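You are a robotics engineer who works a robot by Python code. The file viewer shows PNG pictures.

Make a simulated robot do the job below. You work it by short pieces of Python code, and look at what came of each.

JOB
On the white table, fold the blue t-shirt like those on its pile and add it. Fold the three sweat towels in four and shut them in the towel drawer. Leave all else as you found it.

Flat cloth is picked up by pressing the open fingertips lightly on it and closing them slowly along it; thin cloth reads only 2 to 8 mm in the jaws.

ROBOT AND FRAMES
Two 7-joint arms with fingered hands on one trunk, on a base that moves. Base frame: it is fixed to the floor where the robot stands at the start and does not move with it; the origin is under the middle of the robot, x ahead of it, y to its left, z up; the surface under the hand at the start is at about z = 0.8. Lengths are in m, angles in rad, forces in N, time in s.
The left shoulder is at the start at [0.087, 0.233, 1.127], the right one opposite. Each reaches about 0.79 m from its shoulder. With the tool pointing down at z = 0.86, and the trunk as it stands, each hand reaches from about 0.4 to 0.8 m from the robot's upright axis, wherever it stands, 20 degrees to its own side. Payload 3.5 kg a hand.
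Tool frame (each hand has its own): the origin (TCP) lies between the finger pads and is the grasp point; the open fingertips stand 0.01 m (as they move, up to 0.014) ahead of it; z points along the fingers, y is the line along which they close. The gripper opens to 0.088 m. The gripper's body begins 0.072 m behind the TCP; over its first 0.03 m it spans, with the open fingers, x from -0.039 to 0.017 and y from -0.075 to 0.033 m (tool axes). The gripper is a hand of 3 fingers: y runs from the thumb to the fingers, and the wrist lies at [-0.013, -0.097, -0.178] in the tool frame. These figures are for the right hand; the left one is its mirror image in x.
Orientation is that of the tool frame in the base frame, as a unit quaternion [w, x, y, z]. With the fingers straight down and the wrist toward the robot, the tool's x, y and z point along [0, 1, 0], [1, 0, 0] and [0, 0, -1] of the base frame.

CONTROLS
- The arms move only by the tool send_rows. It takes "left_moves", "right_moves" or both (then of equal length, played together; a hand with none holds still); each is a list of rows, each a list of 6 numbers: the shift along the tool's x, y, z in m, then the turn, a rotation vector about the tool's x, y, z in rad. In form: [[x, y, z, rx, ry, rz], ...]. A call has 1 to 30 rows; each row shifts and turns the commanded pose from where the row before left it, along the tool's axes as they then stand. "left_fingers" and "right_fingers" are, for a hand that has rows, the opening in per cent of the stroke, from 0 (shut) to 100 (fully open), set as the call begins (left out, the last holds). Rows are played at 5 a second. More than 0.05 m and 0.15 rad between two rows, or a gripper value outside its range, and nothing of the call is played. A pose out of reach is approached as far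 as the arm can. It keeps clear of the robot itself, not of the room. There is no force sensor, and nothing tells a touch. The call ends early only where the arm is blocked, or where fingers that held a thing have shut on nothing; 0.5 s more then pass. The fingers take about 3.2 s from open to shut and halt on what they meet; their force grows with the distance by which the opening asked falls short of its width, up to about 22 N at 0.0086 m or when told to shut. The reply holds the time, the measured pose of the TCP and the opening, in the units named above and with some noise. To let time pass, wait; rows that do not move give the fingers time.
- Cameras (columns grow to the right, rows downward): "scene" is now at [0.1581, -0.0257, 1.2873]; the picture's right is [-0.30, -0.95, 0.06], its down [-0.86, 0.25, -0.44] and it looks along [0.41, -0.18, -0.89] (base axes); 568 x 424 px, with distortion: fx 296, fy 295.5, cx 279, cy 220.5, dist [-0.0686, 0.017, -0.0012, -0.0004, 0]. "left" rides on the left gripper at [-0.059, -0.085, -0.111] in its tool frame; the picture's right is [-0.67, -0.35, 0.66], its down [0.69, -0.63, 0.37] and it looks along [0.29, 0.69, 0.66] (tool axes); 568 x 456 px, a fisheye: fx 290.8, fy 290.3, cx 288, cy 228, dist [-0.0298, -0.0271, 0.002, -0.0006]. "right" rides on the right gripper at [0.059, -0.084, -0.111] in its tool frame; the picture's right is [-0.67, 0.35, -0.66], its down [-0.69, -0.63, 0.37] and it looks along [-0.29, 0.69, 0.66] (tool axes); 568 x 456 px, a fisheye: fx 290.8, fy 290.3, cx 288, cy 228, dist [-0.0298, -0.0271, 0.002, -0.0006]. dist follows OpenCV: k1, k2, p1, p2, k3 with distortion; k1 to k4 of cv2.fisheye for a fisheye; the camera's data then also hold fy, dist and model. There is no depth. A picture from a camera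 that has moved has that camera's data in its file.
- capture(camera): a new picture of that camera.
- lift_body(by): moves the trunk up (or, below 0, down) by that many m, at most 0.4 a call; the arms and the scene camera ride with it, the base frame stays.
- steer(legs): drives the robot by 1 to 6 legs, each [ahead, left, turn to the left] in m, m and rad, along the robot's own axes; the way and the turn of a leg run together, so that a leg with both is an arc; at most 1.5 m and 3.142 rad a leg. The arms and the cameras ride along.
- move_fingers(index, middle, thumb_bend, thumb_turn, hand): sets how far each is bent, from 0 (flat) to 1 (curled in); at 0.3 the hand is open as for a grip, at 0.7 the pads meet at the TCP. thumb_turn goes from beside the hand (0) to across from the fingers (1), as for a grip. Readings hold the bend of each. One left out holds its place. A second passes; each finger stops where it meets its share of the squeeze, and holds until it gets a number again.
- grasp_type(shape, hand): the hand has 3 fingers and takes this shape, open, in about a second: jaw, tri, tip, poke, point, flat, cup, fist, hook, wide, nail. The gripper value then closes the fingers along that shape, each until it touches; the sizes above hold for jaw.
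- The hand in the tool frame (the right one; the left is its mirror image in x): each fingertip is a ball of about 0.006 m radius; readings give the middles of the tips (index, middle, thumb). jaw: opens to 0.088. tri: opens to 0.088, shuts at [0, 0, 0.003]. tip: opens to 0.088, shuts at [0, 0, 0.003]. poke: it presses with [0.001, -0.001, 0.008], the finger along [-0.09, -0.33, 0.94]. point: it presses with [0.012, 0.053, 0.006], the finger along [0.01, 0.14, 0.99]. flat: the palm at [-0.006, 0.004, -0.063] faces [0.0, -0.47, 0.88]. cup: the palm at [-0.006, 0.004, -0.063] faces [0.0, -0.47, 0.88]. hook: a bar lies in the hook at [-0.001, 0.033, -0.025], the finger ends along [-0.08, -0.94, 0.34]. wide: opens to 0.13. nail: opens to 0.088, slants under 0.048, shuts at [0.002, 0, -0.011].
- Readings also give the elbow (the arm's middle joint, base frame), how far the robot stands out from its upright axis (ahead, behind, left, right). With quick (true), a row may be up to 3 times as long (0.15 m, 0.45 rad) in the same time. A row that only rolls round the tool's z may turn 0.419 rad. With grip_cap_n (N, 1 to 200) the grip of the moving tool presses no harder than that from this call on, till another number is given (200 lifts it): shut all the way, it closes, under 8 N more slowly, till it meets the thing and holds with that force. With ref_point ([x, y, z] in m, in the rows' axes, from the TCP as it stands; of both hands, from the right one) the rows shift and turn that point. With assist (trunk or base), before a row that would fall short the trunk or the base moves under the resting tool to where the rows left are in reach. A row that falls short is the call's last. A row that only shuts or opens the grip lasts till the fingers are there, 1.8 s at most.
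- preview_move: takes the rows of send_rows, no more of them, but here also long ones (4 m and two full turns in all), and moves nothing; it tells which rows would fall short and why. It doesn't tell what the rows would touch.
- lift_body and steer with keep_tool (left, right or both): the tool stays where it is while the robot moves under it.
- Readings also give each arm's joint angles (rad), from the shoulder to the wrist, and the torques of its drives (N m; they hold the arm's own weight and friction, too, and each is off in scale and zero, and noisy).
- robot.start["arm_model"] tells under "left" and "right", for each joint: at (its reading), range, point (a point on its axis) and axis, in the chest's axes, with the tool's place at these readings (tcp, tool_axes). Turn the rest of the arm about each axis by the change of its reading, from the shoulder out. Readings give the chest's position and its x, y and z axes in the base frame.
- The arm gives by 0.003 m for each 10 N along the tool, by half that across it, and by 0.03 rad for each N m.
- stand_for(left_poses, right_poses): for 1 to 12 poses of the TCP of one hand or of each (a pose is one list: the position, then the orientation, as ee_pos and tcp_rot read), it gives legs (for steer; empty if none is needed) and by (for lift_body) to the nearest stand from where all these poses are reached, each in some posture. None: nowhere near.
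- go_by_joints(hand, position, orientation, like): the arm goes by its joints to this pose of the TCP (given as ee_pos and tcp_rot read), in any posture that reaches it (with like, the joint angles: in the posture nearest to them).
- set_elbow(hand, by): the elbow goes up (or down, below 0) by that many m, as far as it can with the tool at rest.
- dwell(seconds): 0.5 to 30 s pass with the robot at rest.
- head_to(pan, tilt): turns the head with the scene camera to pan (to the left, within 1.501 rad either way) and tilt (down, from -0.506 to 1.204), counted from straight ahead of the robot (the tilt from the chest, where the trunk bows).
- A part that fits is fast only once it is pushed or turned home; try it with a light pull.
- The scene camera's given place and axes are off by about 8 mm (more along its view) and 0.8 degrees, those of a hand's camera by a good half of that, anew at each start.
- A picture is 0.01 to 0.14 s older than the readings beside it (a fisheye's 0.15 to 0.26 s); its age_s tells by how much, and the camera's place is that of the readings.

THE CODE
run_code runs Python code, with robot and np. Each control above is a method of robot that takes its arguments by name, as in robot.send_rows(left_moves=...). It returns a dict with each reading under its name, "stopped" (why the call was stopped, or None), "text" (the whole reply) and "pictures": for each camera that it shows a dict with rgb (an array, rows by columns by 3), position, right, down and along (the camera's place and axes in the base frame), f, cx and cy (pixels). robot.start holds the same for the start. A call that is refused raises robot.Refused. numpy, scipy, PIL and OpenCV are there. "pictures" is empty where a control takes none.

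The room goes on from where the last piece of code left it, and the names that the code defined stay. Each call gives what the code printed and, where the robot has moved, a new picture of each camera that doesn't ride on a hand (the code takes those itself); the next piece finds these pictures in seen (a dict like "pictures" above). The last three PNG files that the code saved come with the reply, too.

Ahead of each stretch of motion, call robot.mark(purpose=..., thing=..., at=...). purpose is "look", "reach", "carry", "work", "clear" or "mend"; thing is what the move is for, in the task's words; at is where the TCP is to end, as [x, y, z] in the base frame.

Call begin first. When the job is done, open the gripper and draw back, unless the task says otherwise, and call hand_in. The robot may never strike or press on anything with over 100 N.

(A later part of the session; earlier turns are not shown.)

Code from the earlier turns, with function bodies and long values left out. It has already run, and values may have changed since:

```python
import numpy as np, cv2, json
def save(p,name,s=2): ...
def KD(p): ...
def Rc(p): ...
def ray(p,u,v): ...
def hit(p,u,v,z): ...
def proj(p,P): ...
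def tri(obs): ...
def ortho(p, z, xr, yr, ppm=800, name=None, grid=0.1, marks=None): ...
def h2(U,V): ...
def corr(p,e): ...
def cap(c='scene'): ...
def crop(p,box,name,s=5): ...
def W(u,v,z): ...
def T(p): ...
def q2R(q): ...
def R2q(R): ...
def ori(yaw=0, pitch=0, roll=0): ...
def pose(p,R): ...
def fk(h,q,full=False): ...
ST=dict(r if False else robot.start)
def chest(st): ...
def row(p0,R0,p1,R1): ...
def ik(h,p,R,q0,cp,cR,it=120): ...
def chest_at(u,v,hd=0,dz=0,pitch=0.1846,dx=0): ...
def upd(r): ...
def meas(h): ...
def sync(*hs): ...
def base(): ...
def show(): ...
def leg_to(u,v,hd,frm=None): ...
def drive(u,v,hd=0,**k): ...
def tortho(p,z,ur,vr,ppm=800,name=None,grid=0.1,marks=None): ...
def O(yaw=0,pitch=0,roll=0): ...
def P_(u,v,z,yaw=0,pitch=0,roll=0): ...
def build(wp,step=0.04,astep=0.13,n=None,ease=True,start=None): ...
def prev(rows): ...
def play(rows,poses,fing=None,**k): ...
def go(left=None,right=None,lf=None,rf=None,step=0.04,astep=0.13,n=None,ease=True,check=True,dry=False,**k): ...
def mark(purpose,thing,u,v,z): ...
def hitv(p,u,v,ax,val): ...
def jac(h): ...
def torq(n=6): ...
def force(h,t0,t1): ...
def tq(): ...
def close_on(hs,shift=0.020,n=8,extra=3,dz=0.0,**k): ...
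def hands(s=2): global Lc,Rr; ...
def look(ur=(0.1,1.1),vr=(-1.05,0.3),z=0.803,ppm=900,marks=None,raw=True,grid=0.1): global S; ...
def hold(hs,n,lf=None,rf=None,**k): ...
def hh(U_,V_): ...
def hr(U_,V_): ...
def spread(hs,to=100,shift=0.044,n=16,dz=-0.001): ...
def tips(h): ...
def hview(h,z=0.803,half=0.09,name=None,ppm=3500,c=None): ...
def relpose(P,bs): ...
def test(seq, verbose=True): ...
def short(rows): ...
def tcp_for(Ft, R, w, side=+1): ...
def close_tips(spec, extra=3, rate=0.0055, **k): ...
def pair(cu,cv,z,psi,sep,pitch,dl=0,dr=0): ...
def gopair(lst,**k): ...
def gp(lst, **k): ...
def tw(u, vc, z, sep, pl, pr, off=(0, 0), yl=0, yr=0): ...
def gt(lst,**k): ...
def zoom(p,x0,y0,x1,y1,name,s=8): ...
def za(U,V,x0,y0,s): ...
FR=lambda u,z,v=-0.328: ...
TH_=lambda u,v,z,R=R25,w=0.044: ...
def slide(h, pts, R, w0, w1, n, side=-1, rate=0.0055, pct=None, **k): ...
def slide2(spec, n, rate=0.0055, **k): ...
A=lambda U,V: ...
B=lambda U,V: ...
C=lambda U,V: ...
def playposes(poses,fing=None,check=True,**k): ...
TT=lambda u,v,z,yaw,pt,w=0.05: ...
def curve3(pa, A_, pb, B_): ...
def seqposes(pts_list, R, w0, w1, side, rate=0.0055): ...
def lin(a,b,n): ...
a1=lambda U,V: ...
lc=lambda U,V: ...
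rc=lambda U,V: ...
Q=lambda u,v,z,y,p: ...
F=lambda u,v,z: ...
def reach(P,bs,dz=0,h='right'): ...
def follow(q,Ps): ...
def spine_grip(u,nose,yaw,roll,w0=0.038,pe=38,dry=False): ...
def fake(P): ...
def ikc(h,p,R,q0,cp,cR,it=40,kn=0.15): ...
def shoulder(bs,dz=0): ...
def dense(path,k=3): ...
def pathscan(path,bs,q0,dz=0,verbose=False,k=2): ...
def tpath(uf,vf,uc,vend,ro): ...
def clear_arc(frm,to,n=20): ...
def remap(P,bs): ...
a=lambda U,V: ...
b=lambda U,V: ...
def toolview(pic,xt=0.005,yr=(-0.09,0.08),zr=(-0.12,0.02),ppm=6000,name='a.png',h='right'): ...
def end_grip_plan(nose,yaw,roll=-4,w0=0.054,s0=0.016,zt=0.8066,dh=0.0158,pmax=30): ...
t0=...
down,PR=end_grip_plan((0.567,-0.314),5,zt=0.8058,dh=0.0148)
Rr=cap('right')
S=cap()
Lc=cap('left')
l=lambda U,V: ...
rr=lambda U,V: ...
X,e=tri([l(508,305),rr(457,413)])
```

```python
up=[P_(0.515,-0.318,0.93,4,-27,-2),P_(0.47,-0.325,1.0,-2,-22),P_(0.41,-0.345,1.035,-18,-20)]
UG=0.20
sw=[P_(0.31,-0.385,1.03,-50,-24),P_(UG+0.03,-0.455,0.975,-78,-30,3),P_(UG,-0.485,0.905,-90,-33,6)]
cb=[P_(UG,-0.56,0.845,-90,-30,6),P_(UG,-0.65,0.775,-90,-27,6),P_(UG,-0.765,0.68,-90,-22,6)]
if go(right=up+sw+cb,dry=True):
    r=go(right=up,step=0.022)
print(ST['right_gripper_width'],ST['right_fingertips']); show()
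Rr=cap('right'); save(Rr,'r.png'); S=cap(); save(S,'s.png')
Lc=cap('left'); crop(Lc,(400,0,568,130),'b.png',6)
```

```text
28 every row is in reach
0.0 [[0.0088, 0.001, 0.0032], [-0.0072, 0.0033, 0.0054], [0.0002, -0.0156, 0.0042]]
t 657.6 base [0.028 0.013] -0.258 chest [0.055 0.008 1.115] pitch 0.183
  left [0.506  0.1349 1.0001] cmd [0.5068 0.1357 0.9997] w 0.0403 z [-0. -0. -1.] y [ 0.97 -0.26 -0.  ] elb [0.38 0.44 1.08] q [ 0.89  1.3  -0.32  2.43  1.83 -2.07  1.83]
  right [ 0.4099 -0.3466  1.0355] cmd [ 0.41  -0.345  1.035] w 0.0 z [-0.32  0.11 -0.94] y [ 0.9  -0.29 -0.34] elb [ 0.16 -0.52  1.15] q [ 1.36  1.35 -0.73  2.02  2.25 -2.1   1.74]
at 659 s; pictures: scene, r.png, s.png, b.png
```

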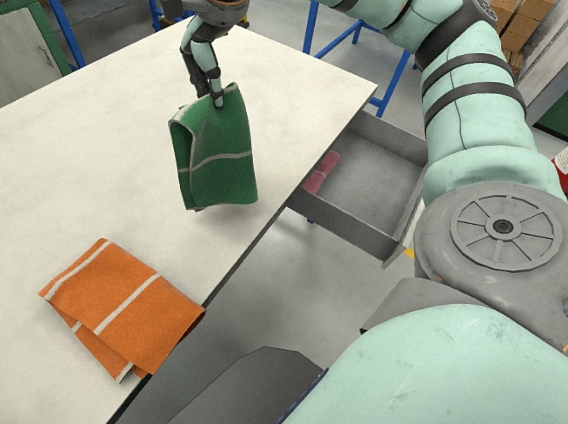

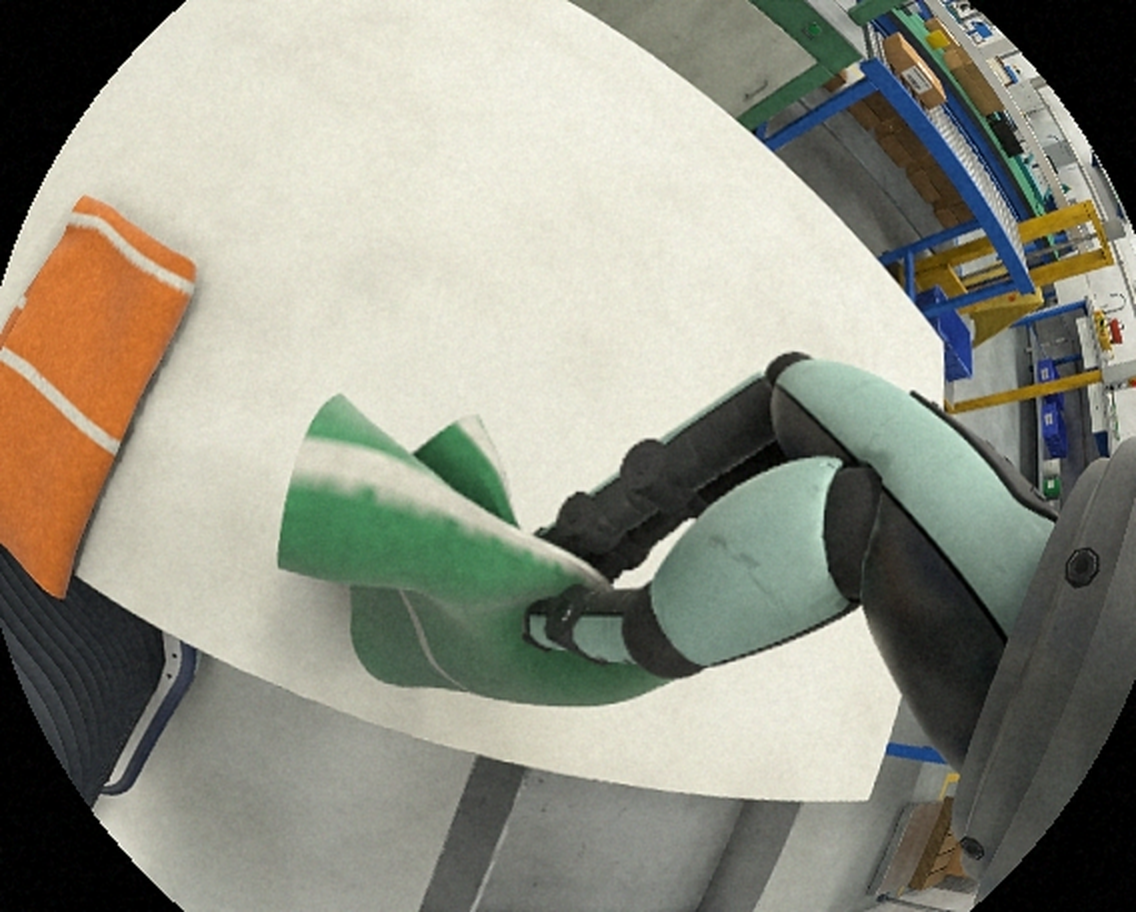

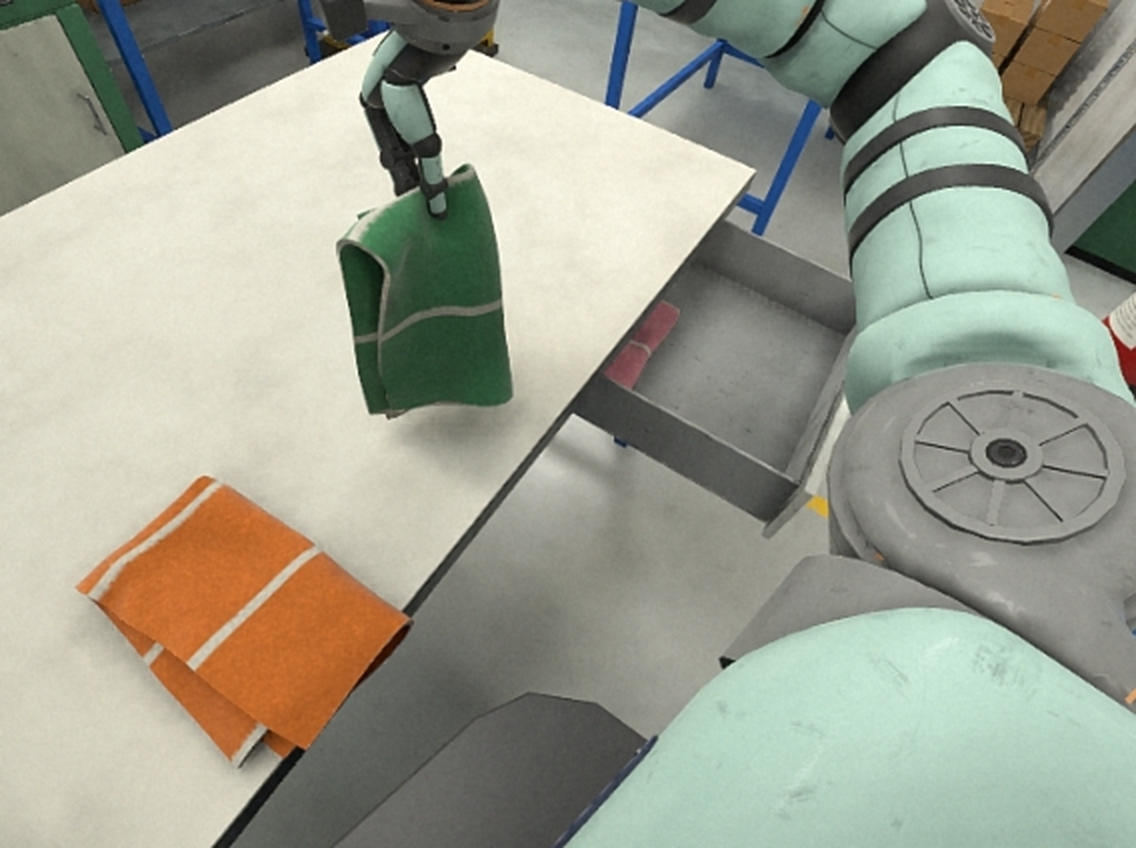

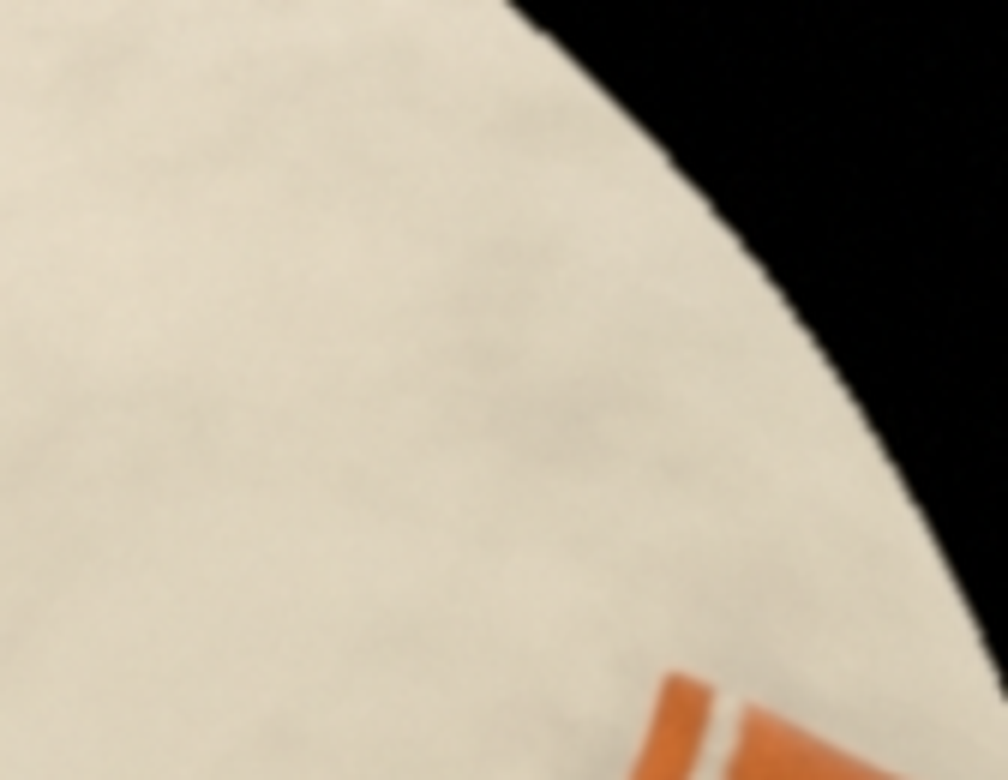

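```python
UG=0.195
sw=[P_(0.31,-0.385,1.03,-50,-22),P_(UG+0.02,-0.45,0.985,-80,-27,3),P_(UG,-0.485,0.905,-90,-30,6)]
cb=[P_(UG,-0.555,0.845,-90,-30,6),P_(UG,-0.645,0.78,-90,-28,6)]
fin=[P_(UG,-0.73,0.715,-90,-26,6),P_(UG,-0.778,0.675,-90,-24,6)]
if go(right=sw+cb+fin,dry=True):
    r=go(right=sw+cb,step=0.022,astep=0.11)
print(ST['right_gripper_width'],ST['right_fingertips']); show()
Rr=cap('right'); save(Rr,'r.png'); S=cap(); crop(S,(270,90,450,280),'a.png',5)
```

```text
23 every row is in reach
0.0 [[0.0059, 0.0, 0.0029], [-0.0066, 0.0039, 0.0053], [-0.0068, -0.0139, 0.0027]]
t 665.3 base [0.028 0.013] -0.258 chest [0.054 0.007 1.115] pitch 0.183
  left [0.5056 0.1342 1.0005] cmd [0.5068 0.1357 0.9997] w 0.0403 z [-0. -0. -1.] y [ 0.97 -0.26 -0.  ] elb [0.38 0.44 1.08] q [ 0.89  1.29 -0.32  2.43  1.83 -2.07  1.83]
  right [ 0.1959 -0.6463  0.78  ] cmd [ 0.195 -0.645  0.78 ] w 0.0 z [ 0.1   0.47 -0.88] y [ 0.   -0.88 -0.47] elb [-0.   -0.53  1.19] q [ 0.91  1.9  -1.58  1.64  1.97 -0.69  1.46]
at 666 s; pictures: scene, r.png, a.png
```

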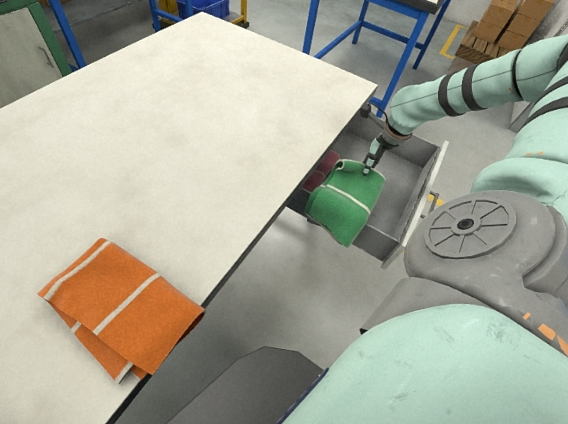

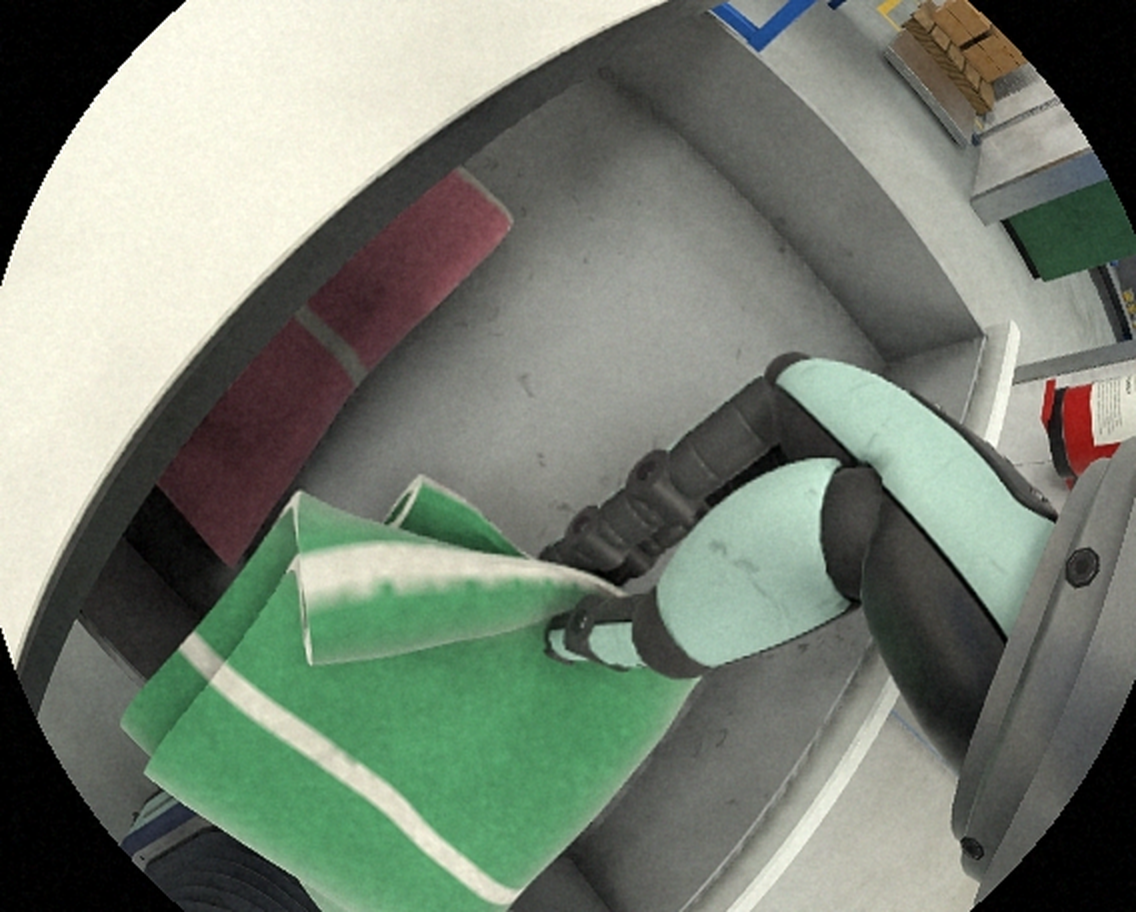

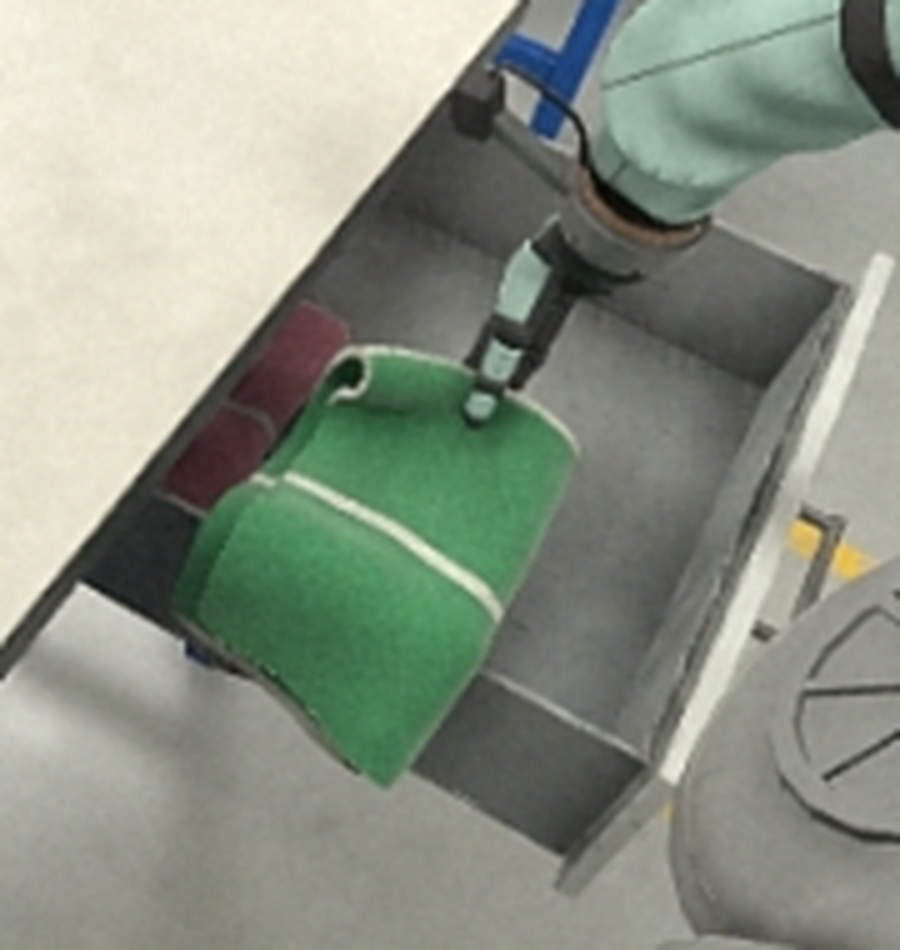

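```python
fin=[P_(UG,-0.725,0.722,-90,-27,6),P_(UG,-0.765,0.684,-90,-26,6),P_(UG,-0.785,0.668,-90,-26,6)]
if go(right=fin,dry=True):
    r=go(right=fin,step=0.018)
print(ST['right_gripper_width'],ST['right_fingertips']); show()
Rr=cap('right'); save(Rr,'r.png'); S=cap(); crop(S,(285,100,445,260),'a.png',6)
tortho(S,0.665,(0.0,0.40),(-0.98,-0.48),2000,'o.png',0.05,None)
```

```text
7 right hand would fall short: row 7 (row 7: the arm is stretched; short by 0.015 m and 0.0 rad; the last pose is in reach with the trunk moved by -0.1 m; with assist the robot looks for a place from which the rows are in reach)
0.0 [[0.0059, 0.0, 0.0029], [-0.0066, 0.0039, 0.0053], [-0.0068, -0.0139, 0.0027]]
t 665.3 base [0.028 0.013] -0.258 chest [0.054 0.007 1.115] pitch 0.183
  left [0.5056 0.1342 1.0005] cmd [0.5068 0.1357 0.9997] w 0.0403 z [-0. -0. -1.] y [ 0.97 -0.26 -0.  ] elb [0.38 0.44 1.08] q [ 0.89  1.29 -0.32  2.43  1.83 -2.07  1.83]
  right [ 0.1959 -0.6463  0.78  ] cmd [ 0.195 -0.645  0.78 ] w 0.0 z [ 0.1   0.47 -0.88] y [ 0.   -0.88 -0.47] elb [-0.   -0.53  1.19] q [ 0.91  1.9  -1.58  1.64  1.97 -0.69  1.46]
at 666 s; pictures: scene, r.png, a.png, o.png
```

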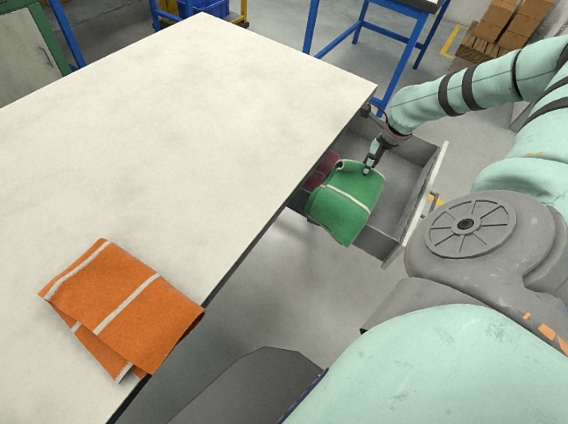

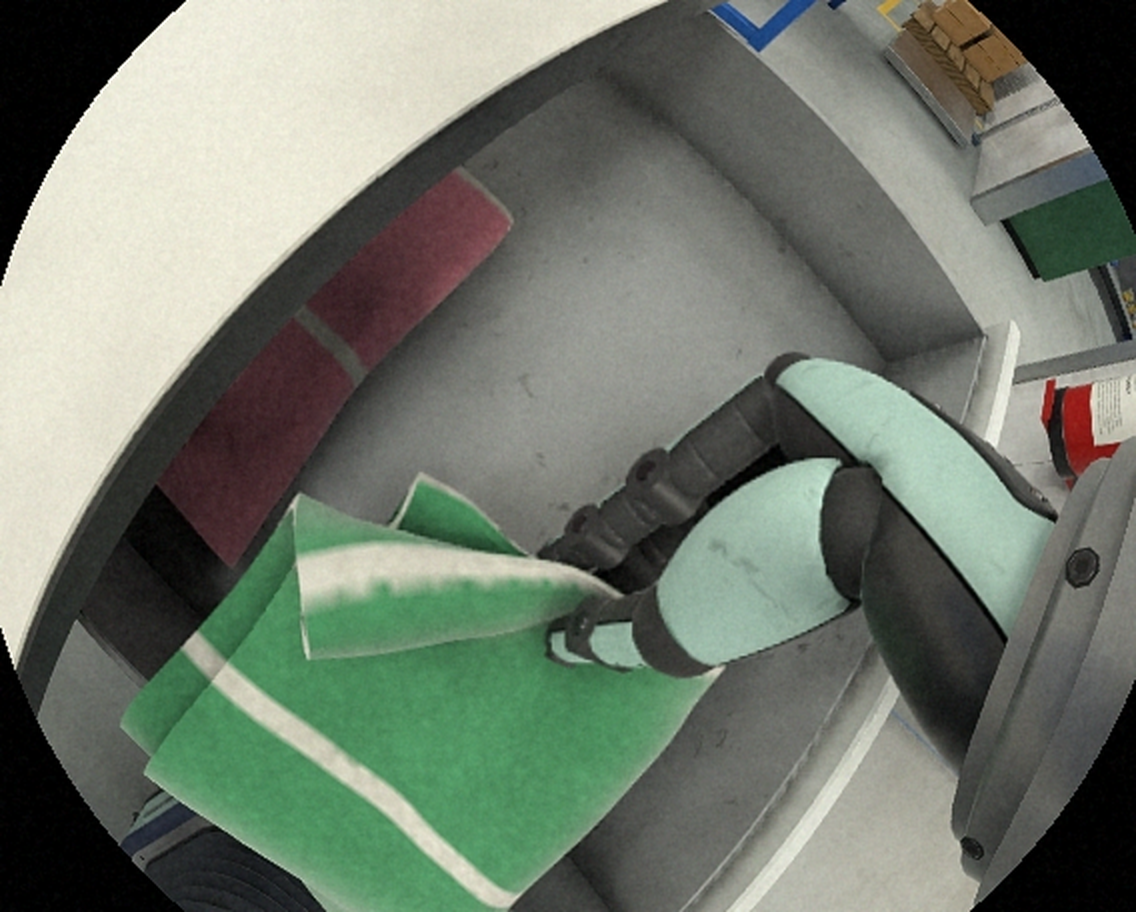

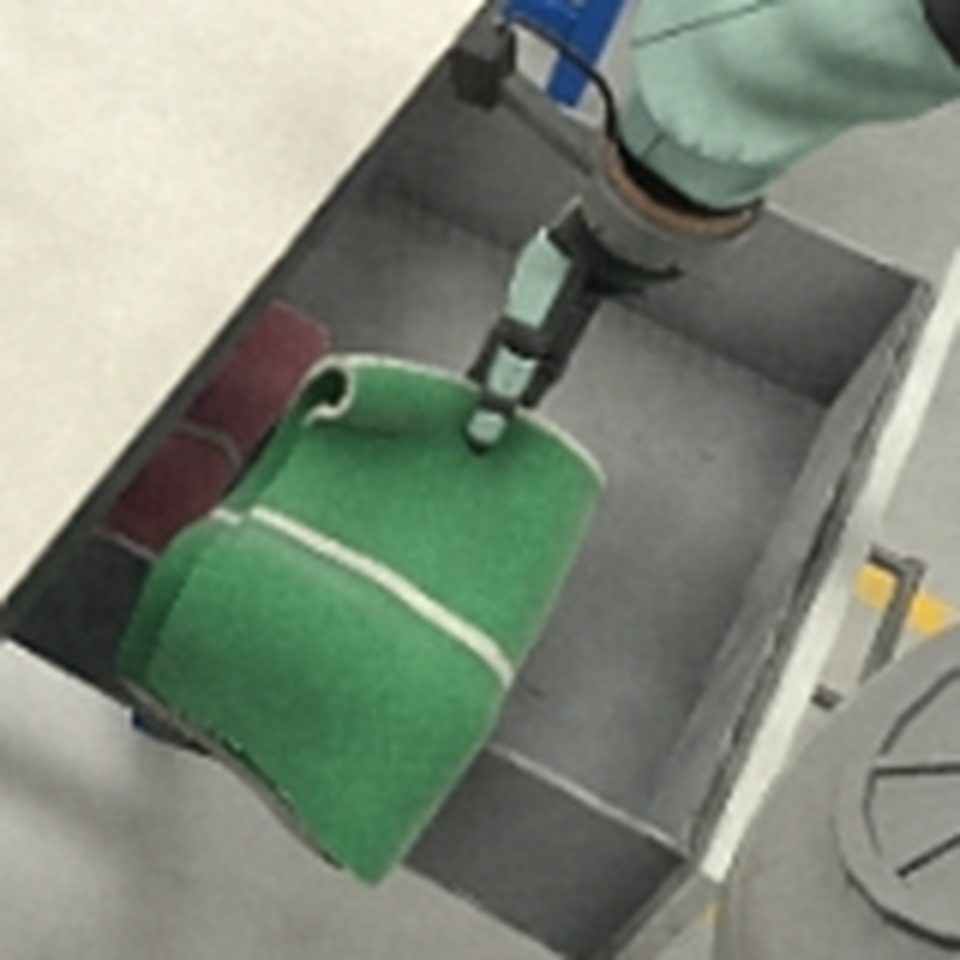

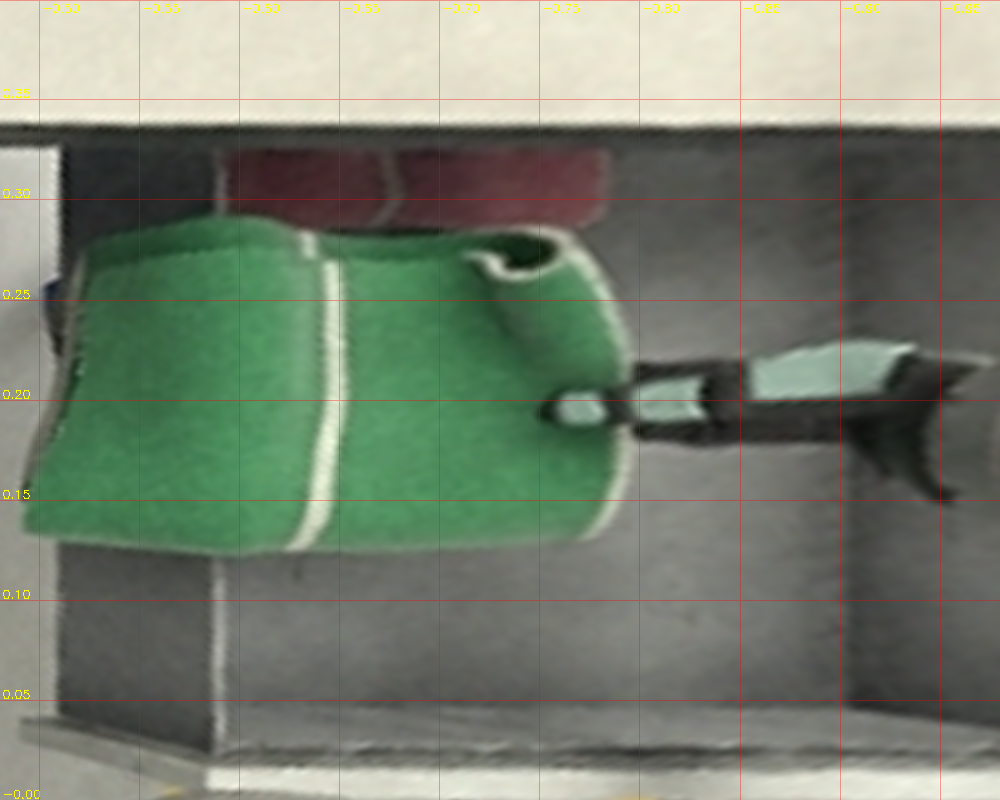

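```python
fin=[P_(UG,-0.725,0.722,-90,-24,7),P_(UG,-0.762,0.684,-90,-19,8),P_(UG,-0.778,0.667,-90,-16,8)]
if go(right=fin+[P_(UG,-0.795,0.668,-90,-12,8)],dry=True):
    r=go(right=fin,step=0.018)
    print(ST['right_gripper_width'],ST['right_fingertips']); show()
    Rr=cap('right'); save(Rr,'r.png'); S=cap(); crop(S,(285,100,445,260),'a.png',6)
    tortho(S,0.665,(0.0,0.40),(-0.98,-0.48),2000,'o.png',0.05,None)
```

```text
7 every row is in reach
0.0 [[0.0064, 0.0008, 0.0028], [-0.0115, 0.0043, 0.0064], [-0.0076, -0.014, 0.0028]]
t 669.2 base [0.028 0.013] -0.258 chest [0.054 0.008 1.116] pitch 0.181
  left [0.5055 0.1349 1.0004] cmd [0.5068 0.1357 0.9997] w 0.0403 z [-0. -0. -1.] y [ 0.97 -0.26 -0.  ] elb [0.38 0.44 1.08] q [ 0.89  1.29 -0.32  2.43  1.82 -2.07  1.83]
  right [ 0.1954 -0.7787  0.6677] cmd [ 0.195 -0.778  0.667] w 0.0 z [ 0.14  0.27 -0.95] y [ 0.   -0.96 -0.28] elb [ 0.06 -0.53  1.04] q [ 0.69  1.37 -1.52  0.74  2.34 -0.52  0.86]
at 669 s; pictures: scene, r.png, a.png, o.png
```

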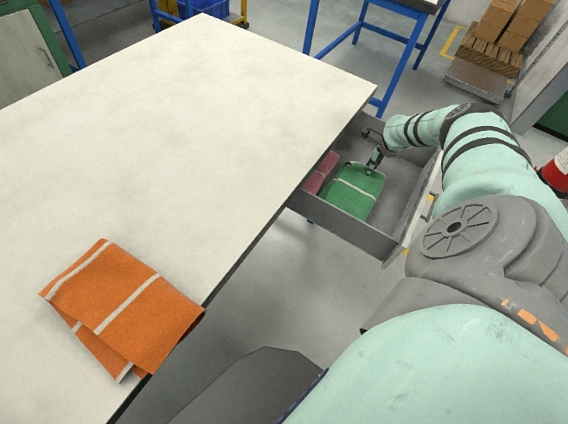

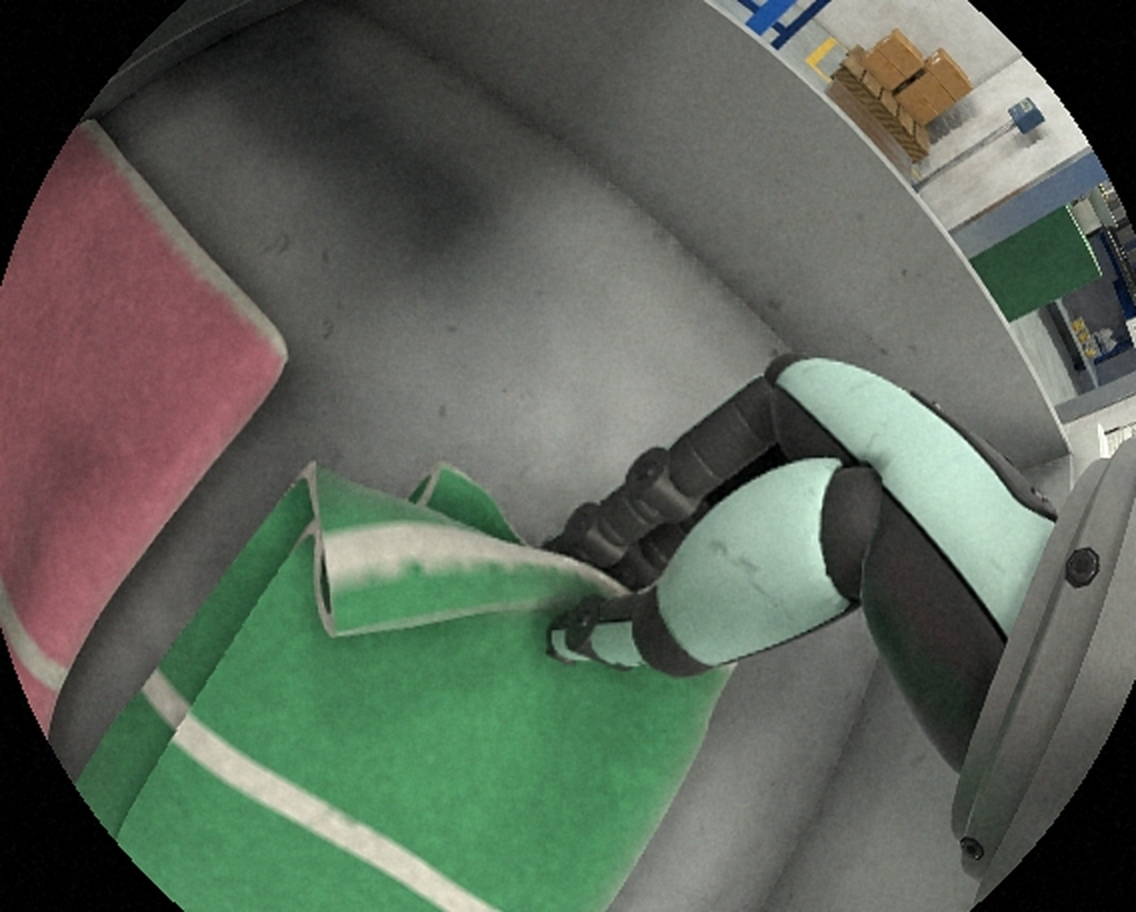

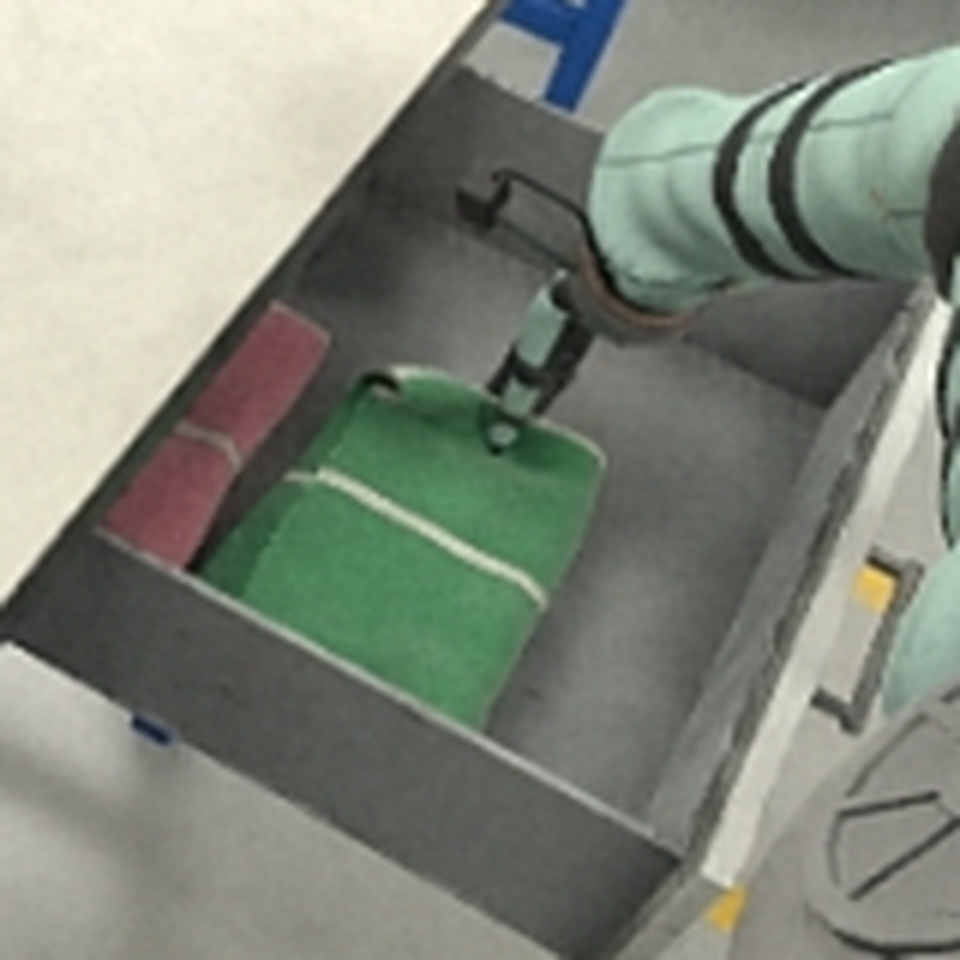

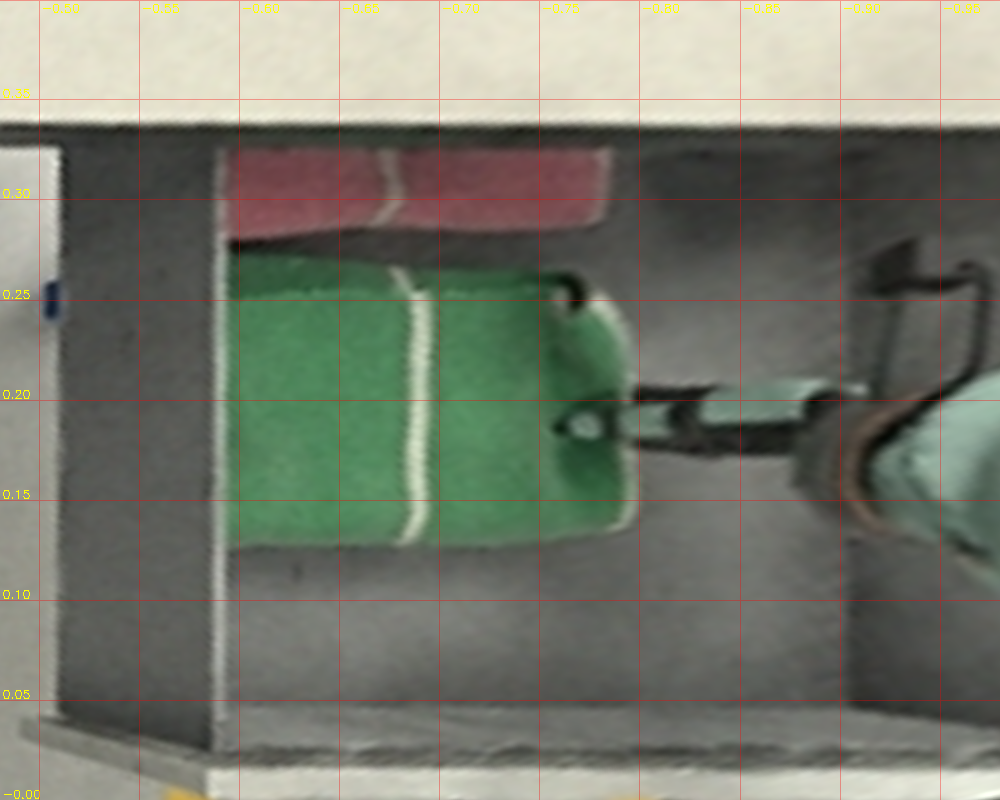

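```python
mark('clear','green sweat towel',UG,-0.76,0.76)
print(np.round(tips('right'),4))
th0=np.array([UG,-0.770,0.6665]); PR=[]
for i in range(8):
    w=min(0.040,0.003+0.0055*(i+1)); f=(i+1)/8
    PR.append(tcp_for(th0+np.array([0,-0.006*f,0.008*f]),O(-90,-16+8*f,8),w,-1))
r=playposes({'right':PR},{'right':0.040/0.088*100})
print(np.round(tips('right'),4))
r=go(right=[P_(UG,-0.795,0.70,-90,-8,6),P_(UG-0.005,-0.765,0.76,-85,-18,0)],step=0.025)
show(); Rr=cap('right'); save(Rr,'r.png'); S=cap(); crop(S,(285,100,445,260),'a.png',6)
tortho(Rr,0.665,(0.05,0.40),(-0.9,-0.5),2400,'o.png',0.05,None)
```

```text
[[ 0.2021 -0.779   0.6657]
 [ 0.1849 -0.7807  0.6589]
 [ 0.1883 -0.7642  0.6679]]
[[ 0.2014 -0.8292  0.6669]
 [ 0.1866 -0.8284  0.6654]
 [ 0.1952 -0.7758  0.6754]]
t 672.6 base [0.028 0.013] -0.258 chest [0.054 0.007 1.115] pitch 0.183
  left [0.5056 0.1341 1.0005] cmd [0.5068 0.1357 0.9997] w 0.0403 z [-0. -0. -1.] y [ 0.97 -0.26 -0.  ] elb [0.38 0.44 1.08] q [ 0.9   1.3  -0.32  2.43  1.83 -2.07  1.83]
  right [ 0.1904 -0.7667  0.7601] cmd [ 0.19  -0.765  0.76 ] w 0.0414 z [-0.02  0.3  -0.95] y [ 0.08 -0.95 -0.3 ] elb [ 0.05 -0.54  1.14] q [ 1.02  1.66 -1.78  1.1   2.16 -0.68  1.02]
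at 673 s; pictures: scene, r.png, a.png, o.png
```

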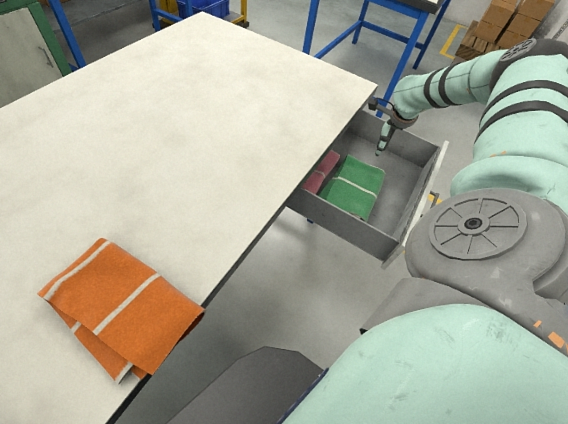

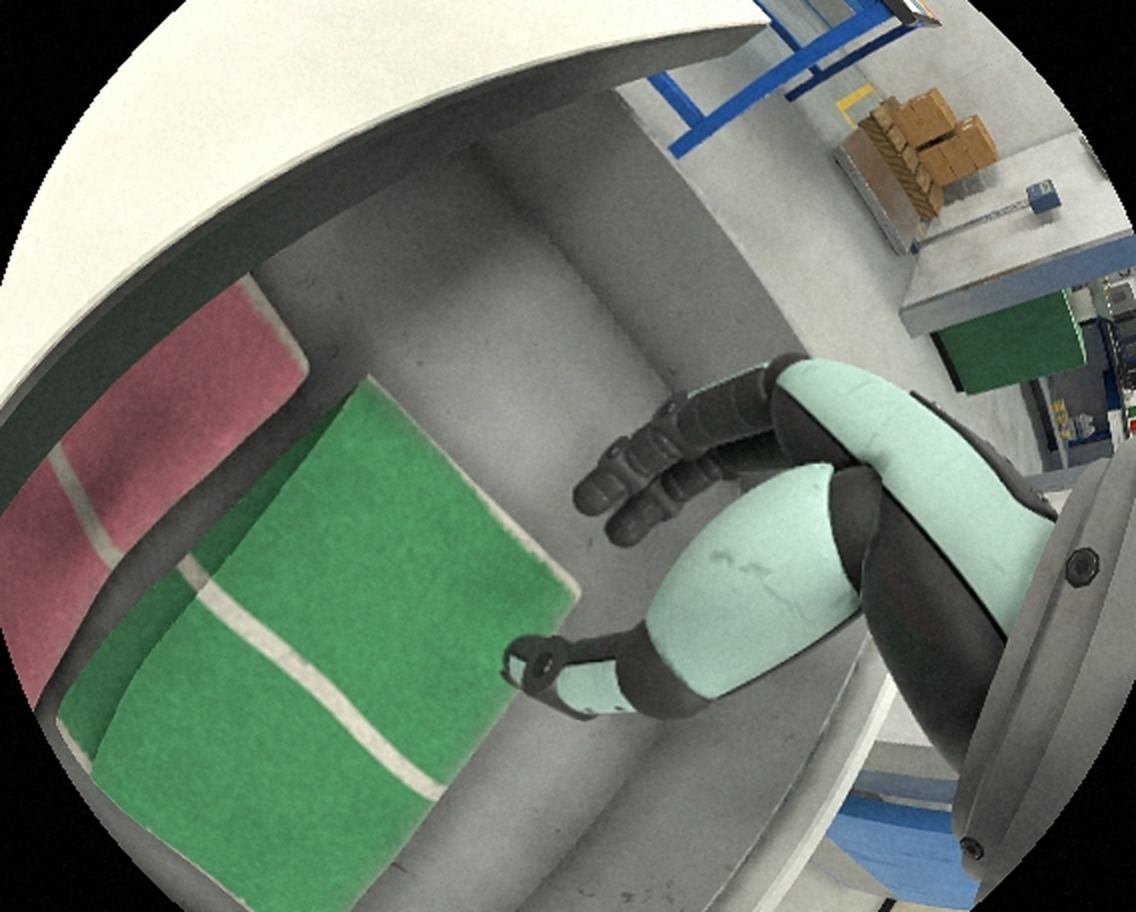

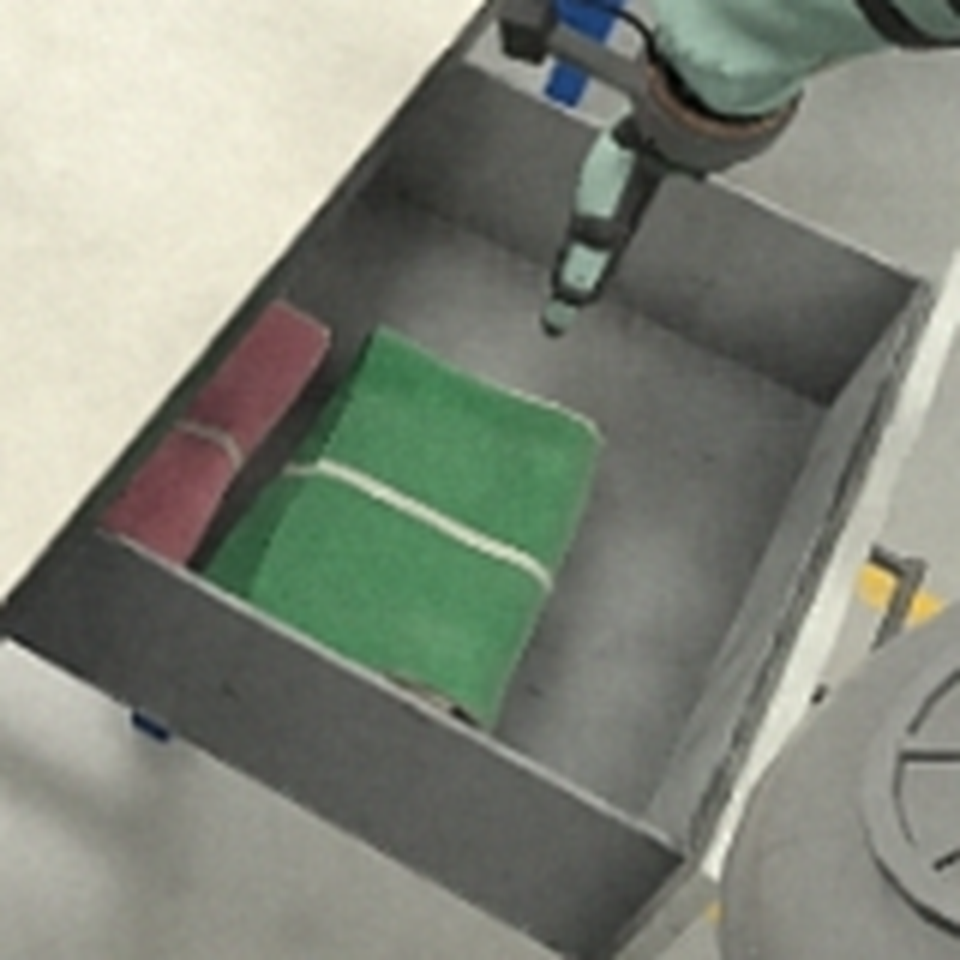

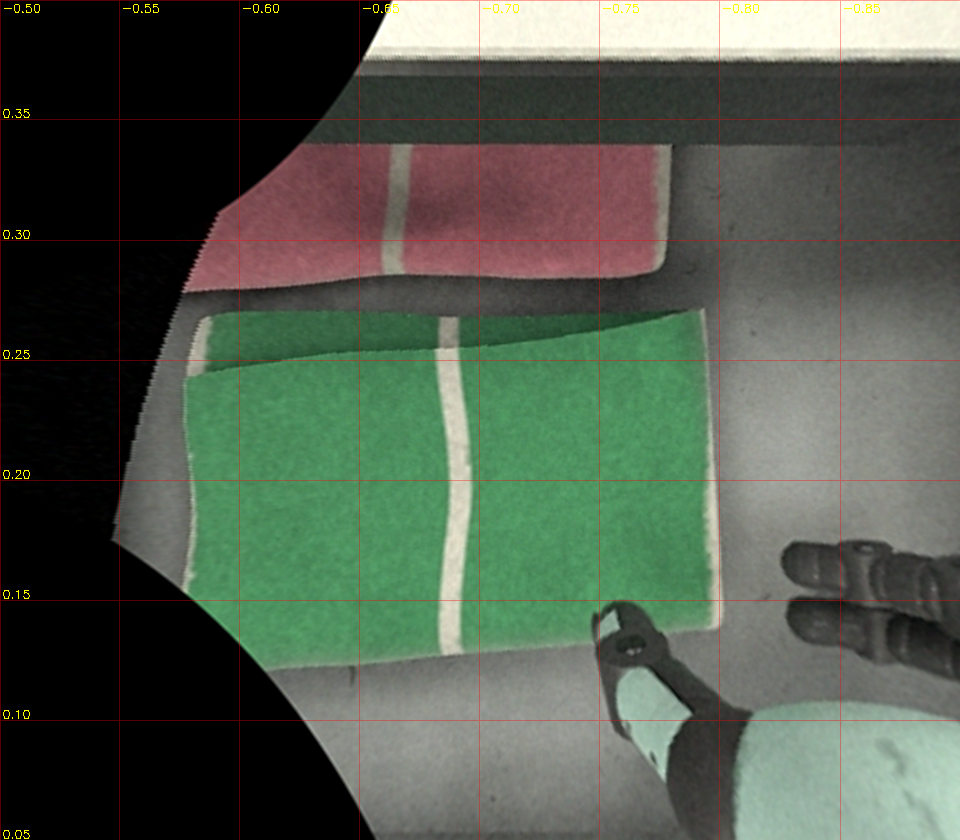

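```python
ap=[P_(0.21,-0.64,0.87,-70,-22,0),P_(0.34,-0.40,0.93,-35,-18,0),P_(0.47,-0.16,0.905,-8,-15,-2),P_(0.508,-0.088,0.868,0,-14,-4)]
if go(right=ap,dry=True):
    mark('reach','orange sweat towel',0.485,-0.088,0.824)
    r=go(right=ap,rf=0.054/0.088*100,step=0.045)
show(); Rr=cap('right'); save(Rr,'r.png'); S=cap(); Lc=cap('left')
crop(S,(10,215,220,405),'a.png',5); crop(Lc,(430,80,568,260),'b.png',6)
```

```text
23 every row is in reach
t 677.8 base [0.028 0.013] -0.258 chest [0.056 0.009 1.115] pitch 0.184
  left [0.5061 0.136  1.    ] cmd [0.5068 0.1357 0.9997] w 0.0403 z [-0. -0. -1.] y [ 0.97 -0.26 -0.  ] elb [0.38 0.44 1.08] q [ 0.89  1.3  -0.32  2.43  1.83 -2.07  1.84]
  right [ 0.5076 -0.0885  0.8687] cmd [ 0.508 -0.088  0.868] w 0.0544 z [-0.24 -0.07 -0.97] y [ 0.97 -0.   -0.24] elb [ 0.33 -0.35  1.11] q [ 1.66  0.55 -1.42  1.7   1.59 -1.61  1.76]
at 678 s; pictures: scene, r.png, a.png, b.png
```

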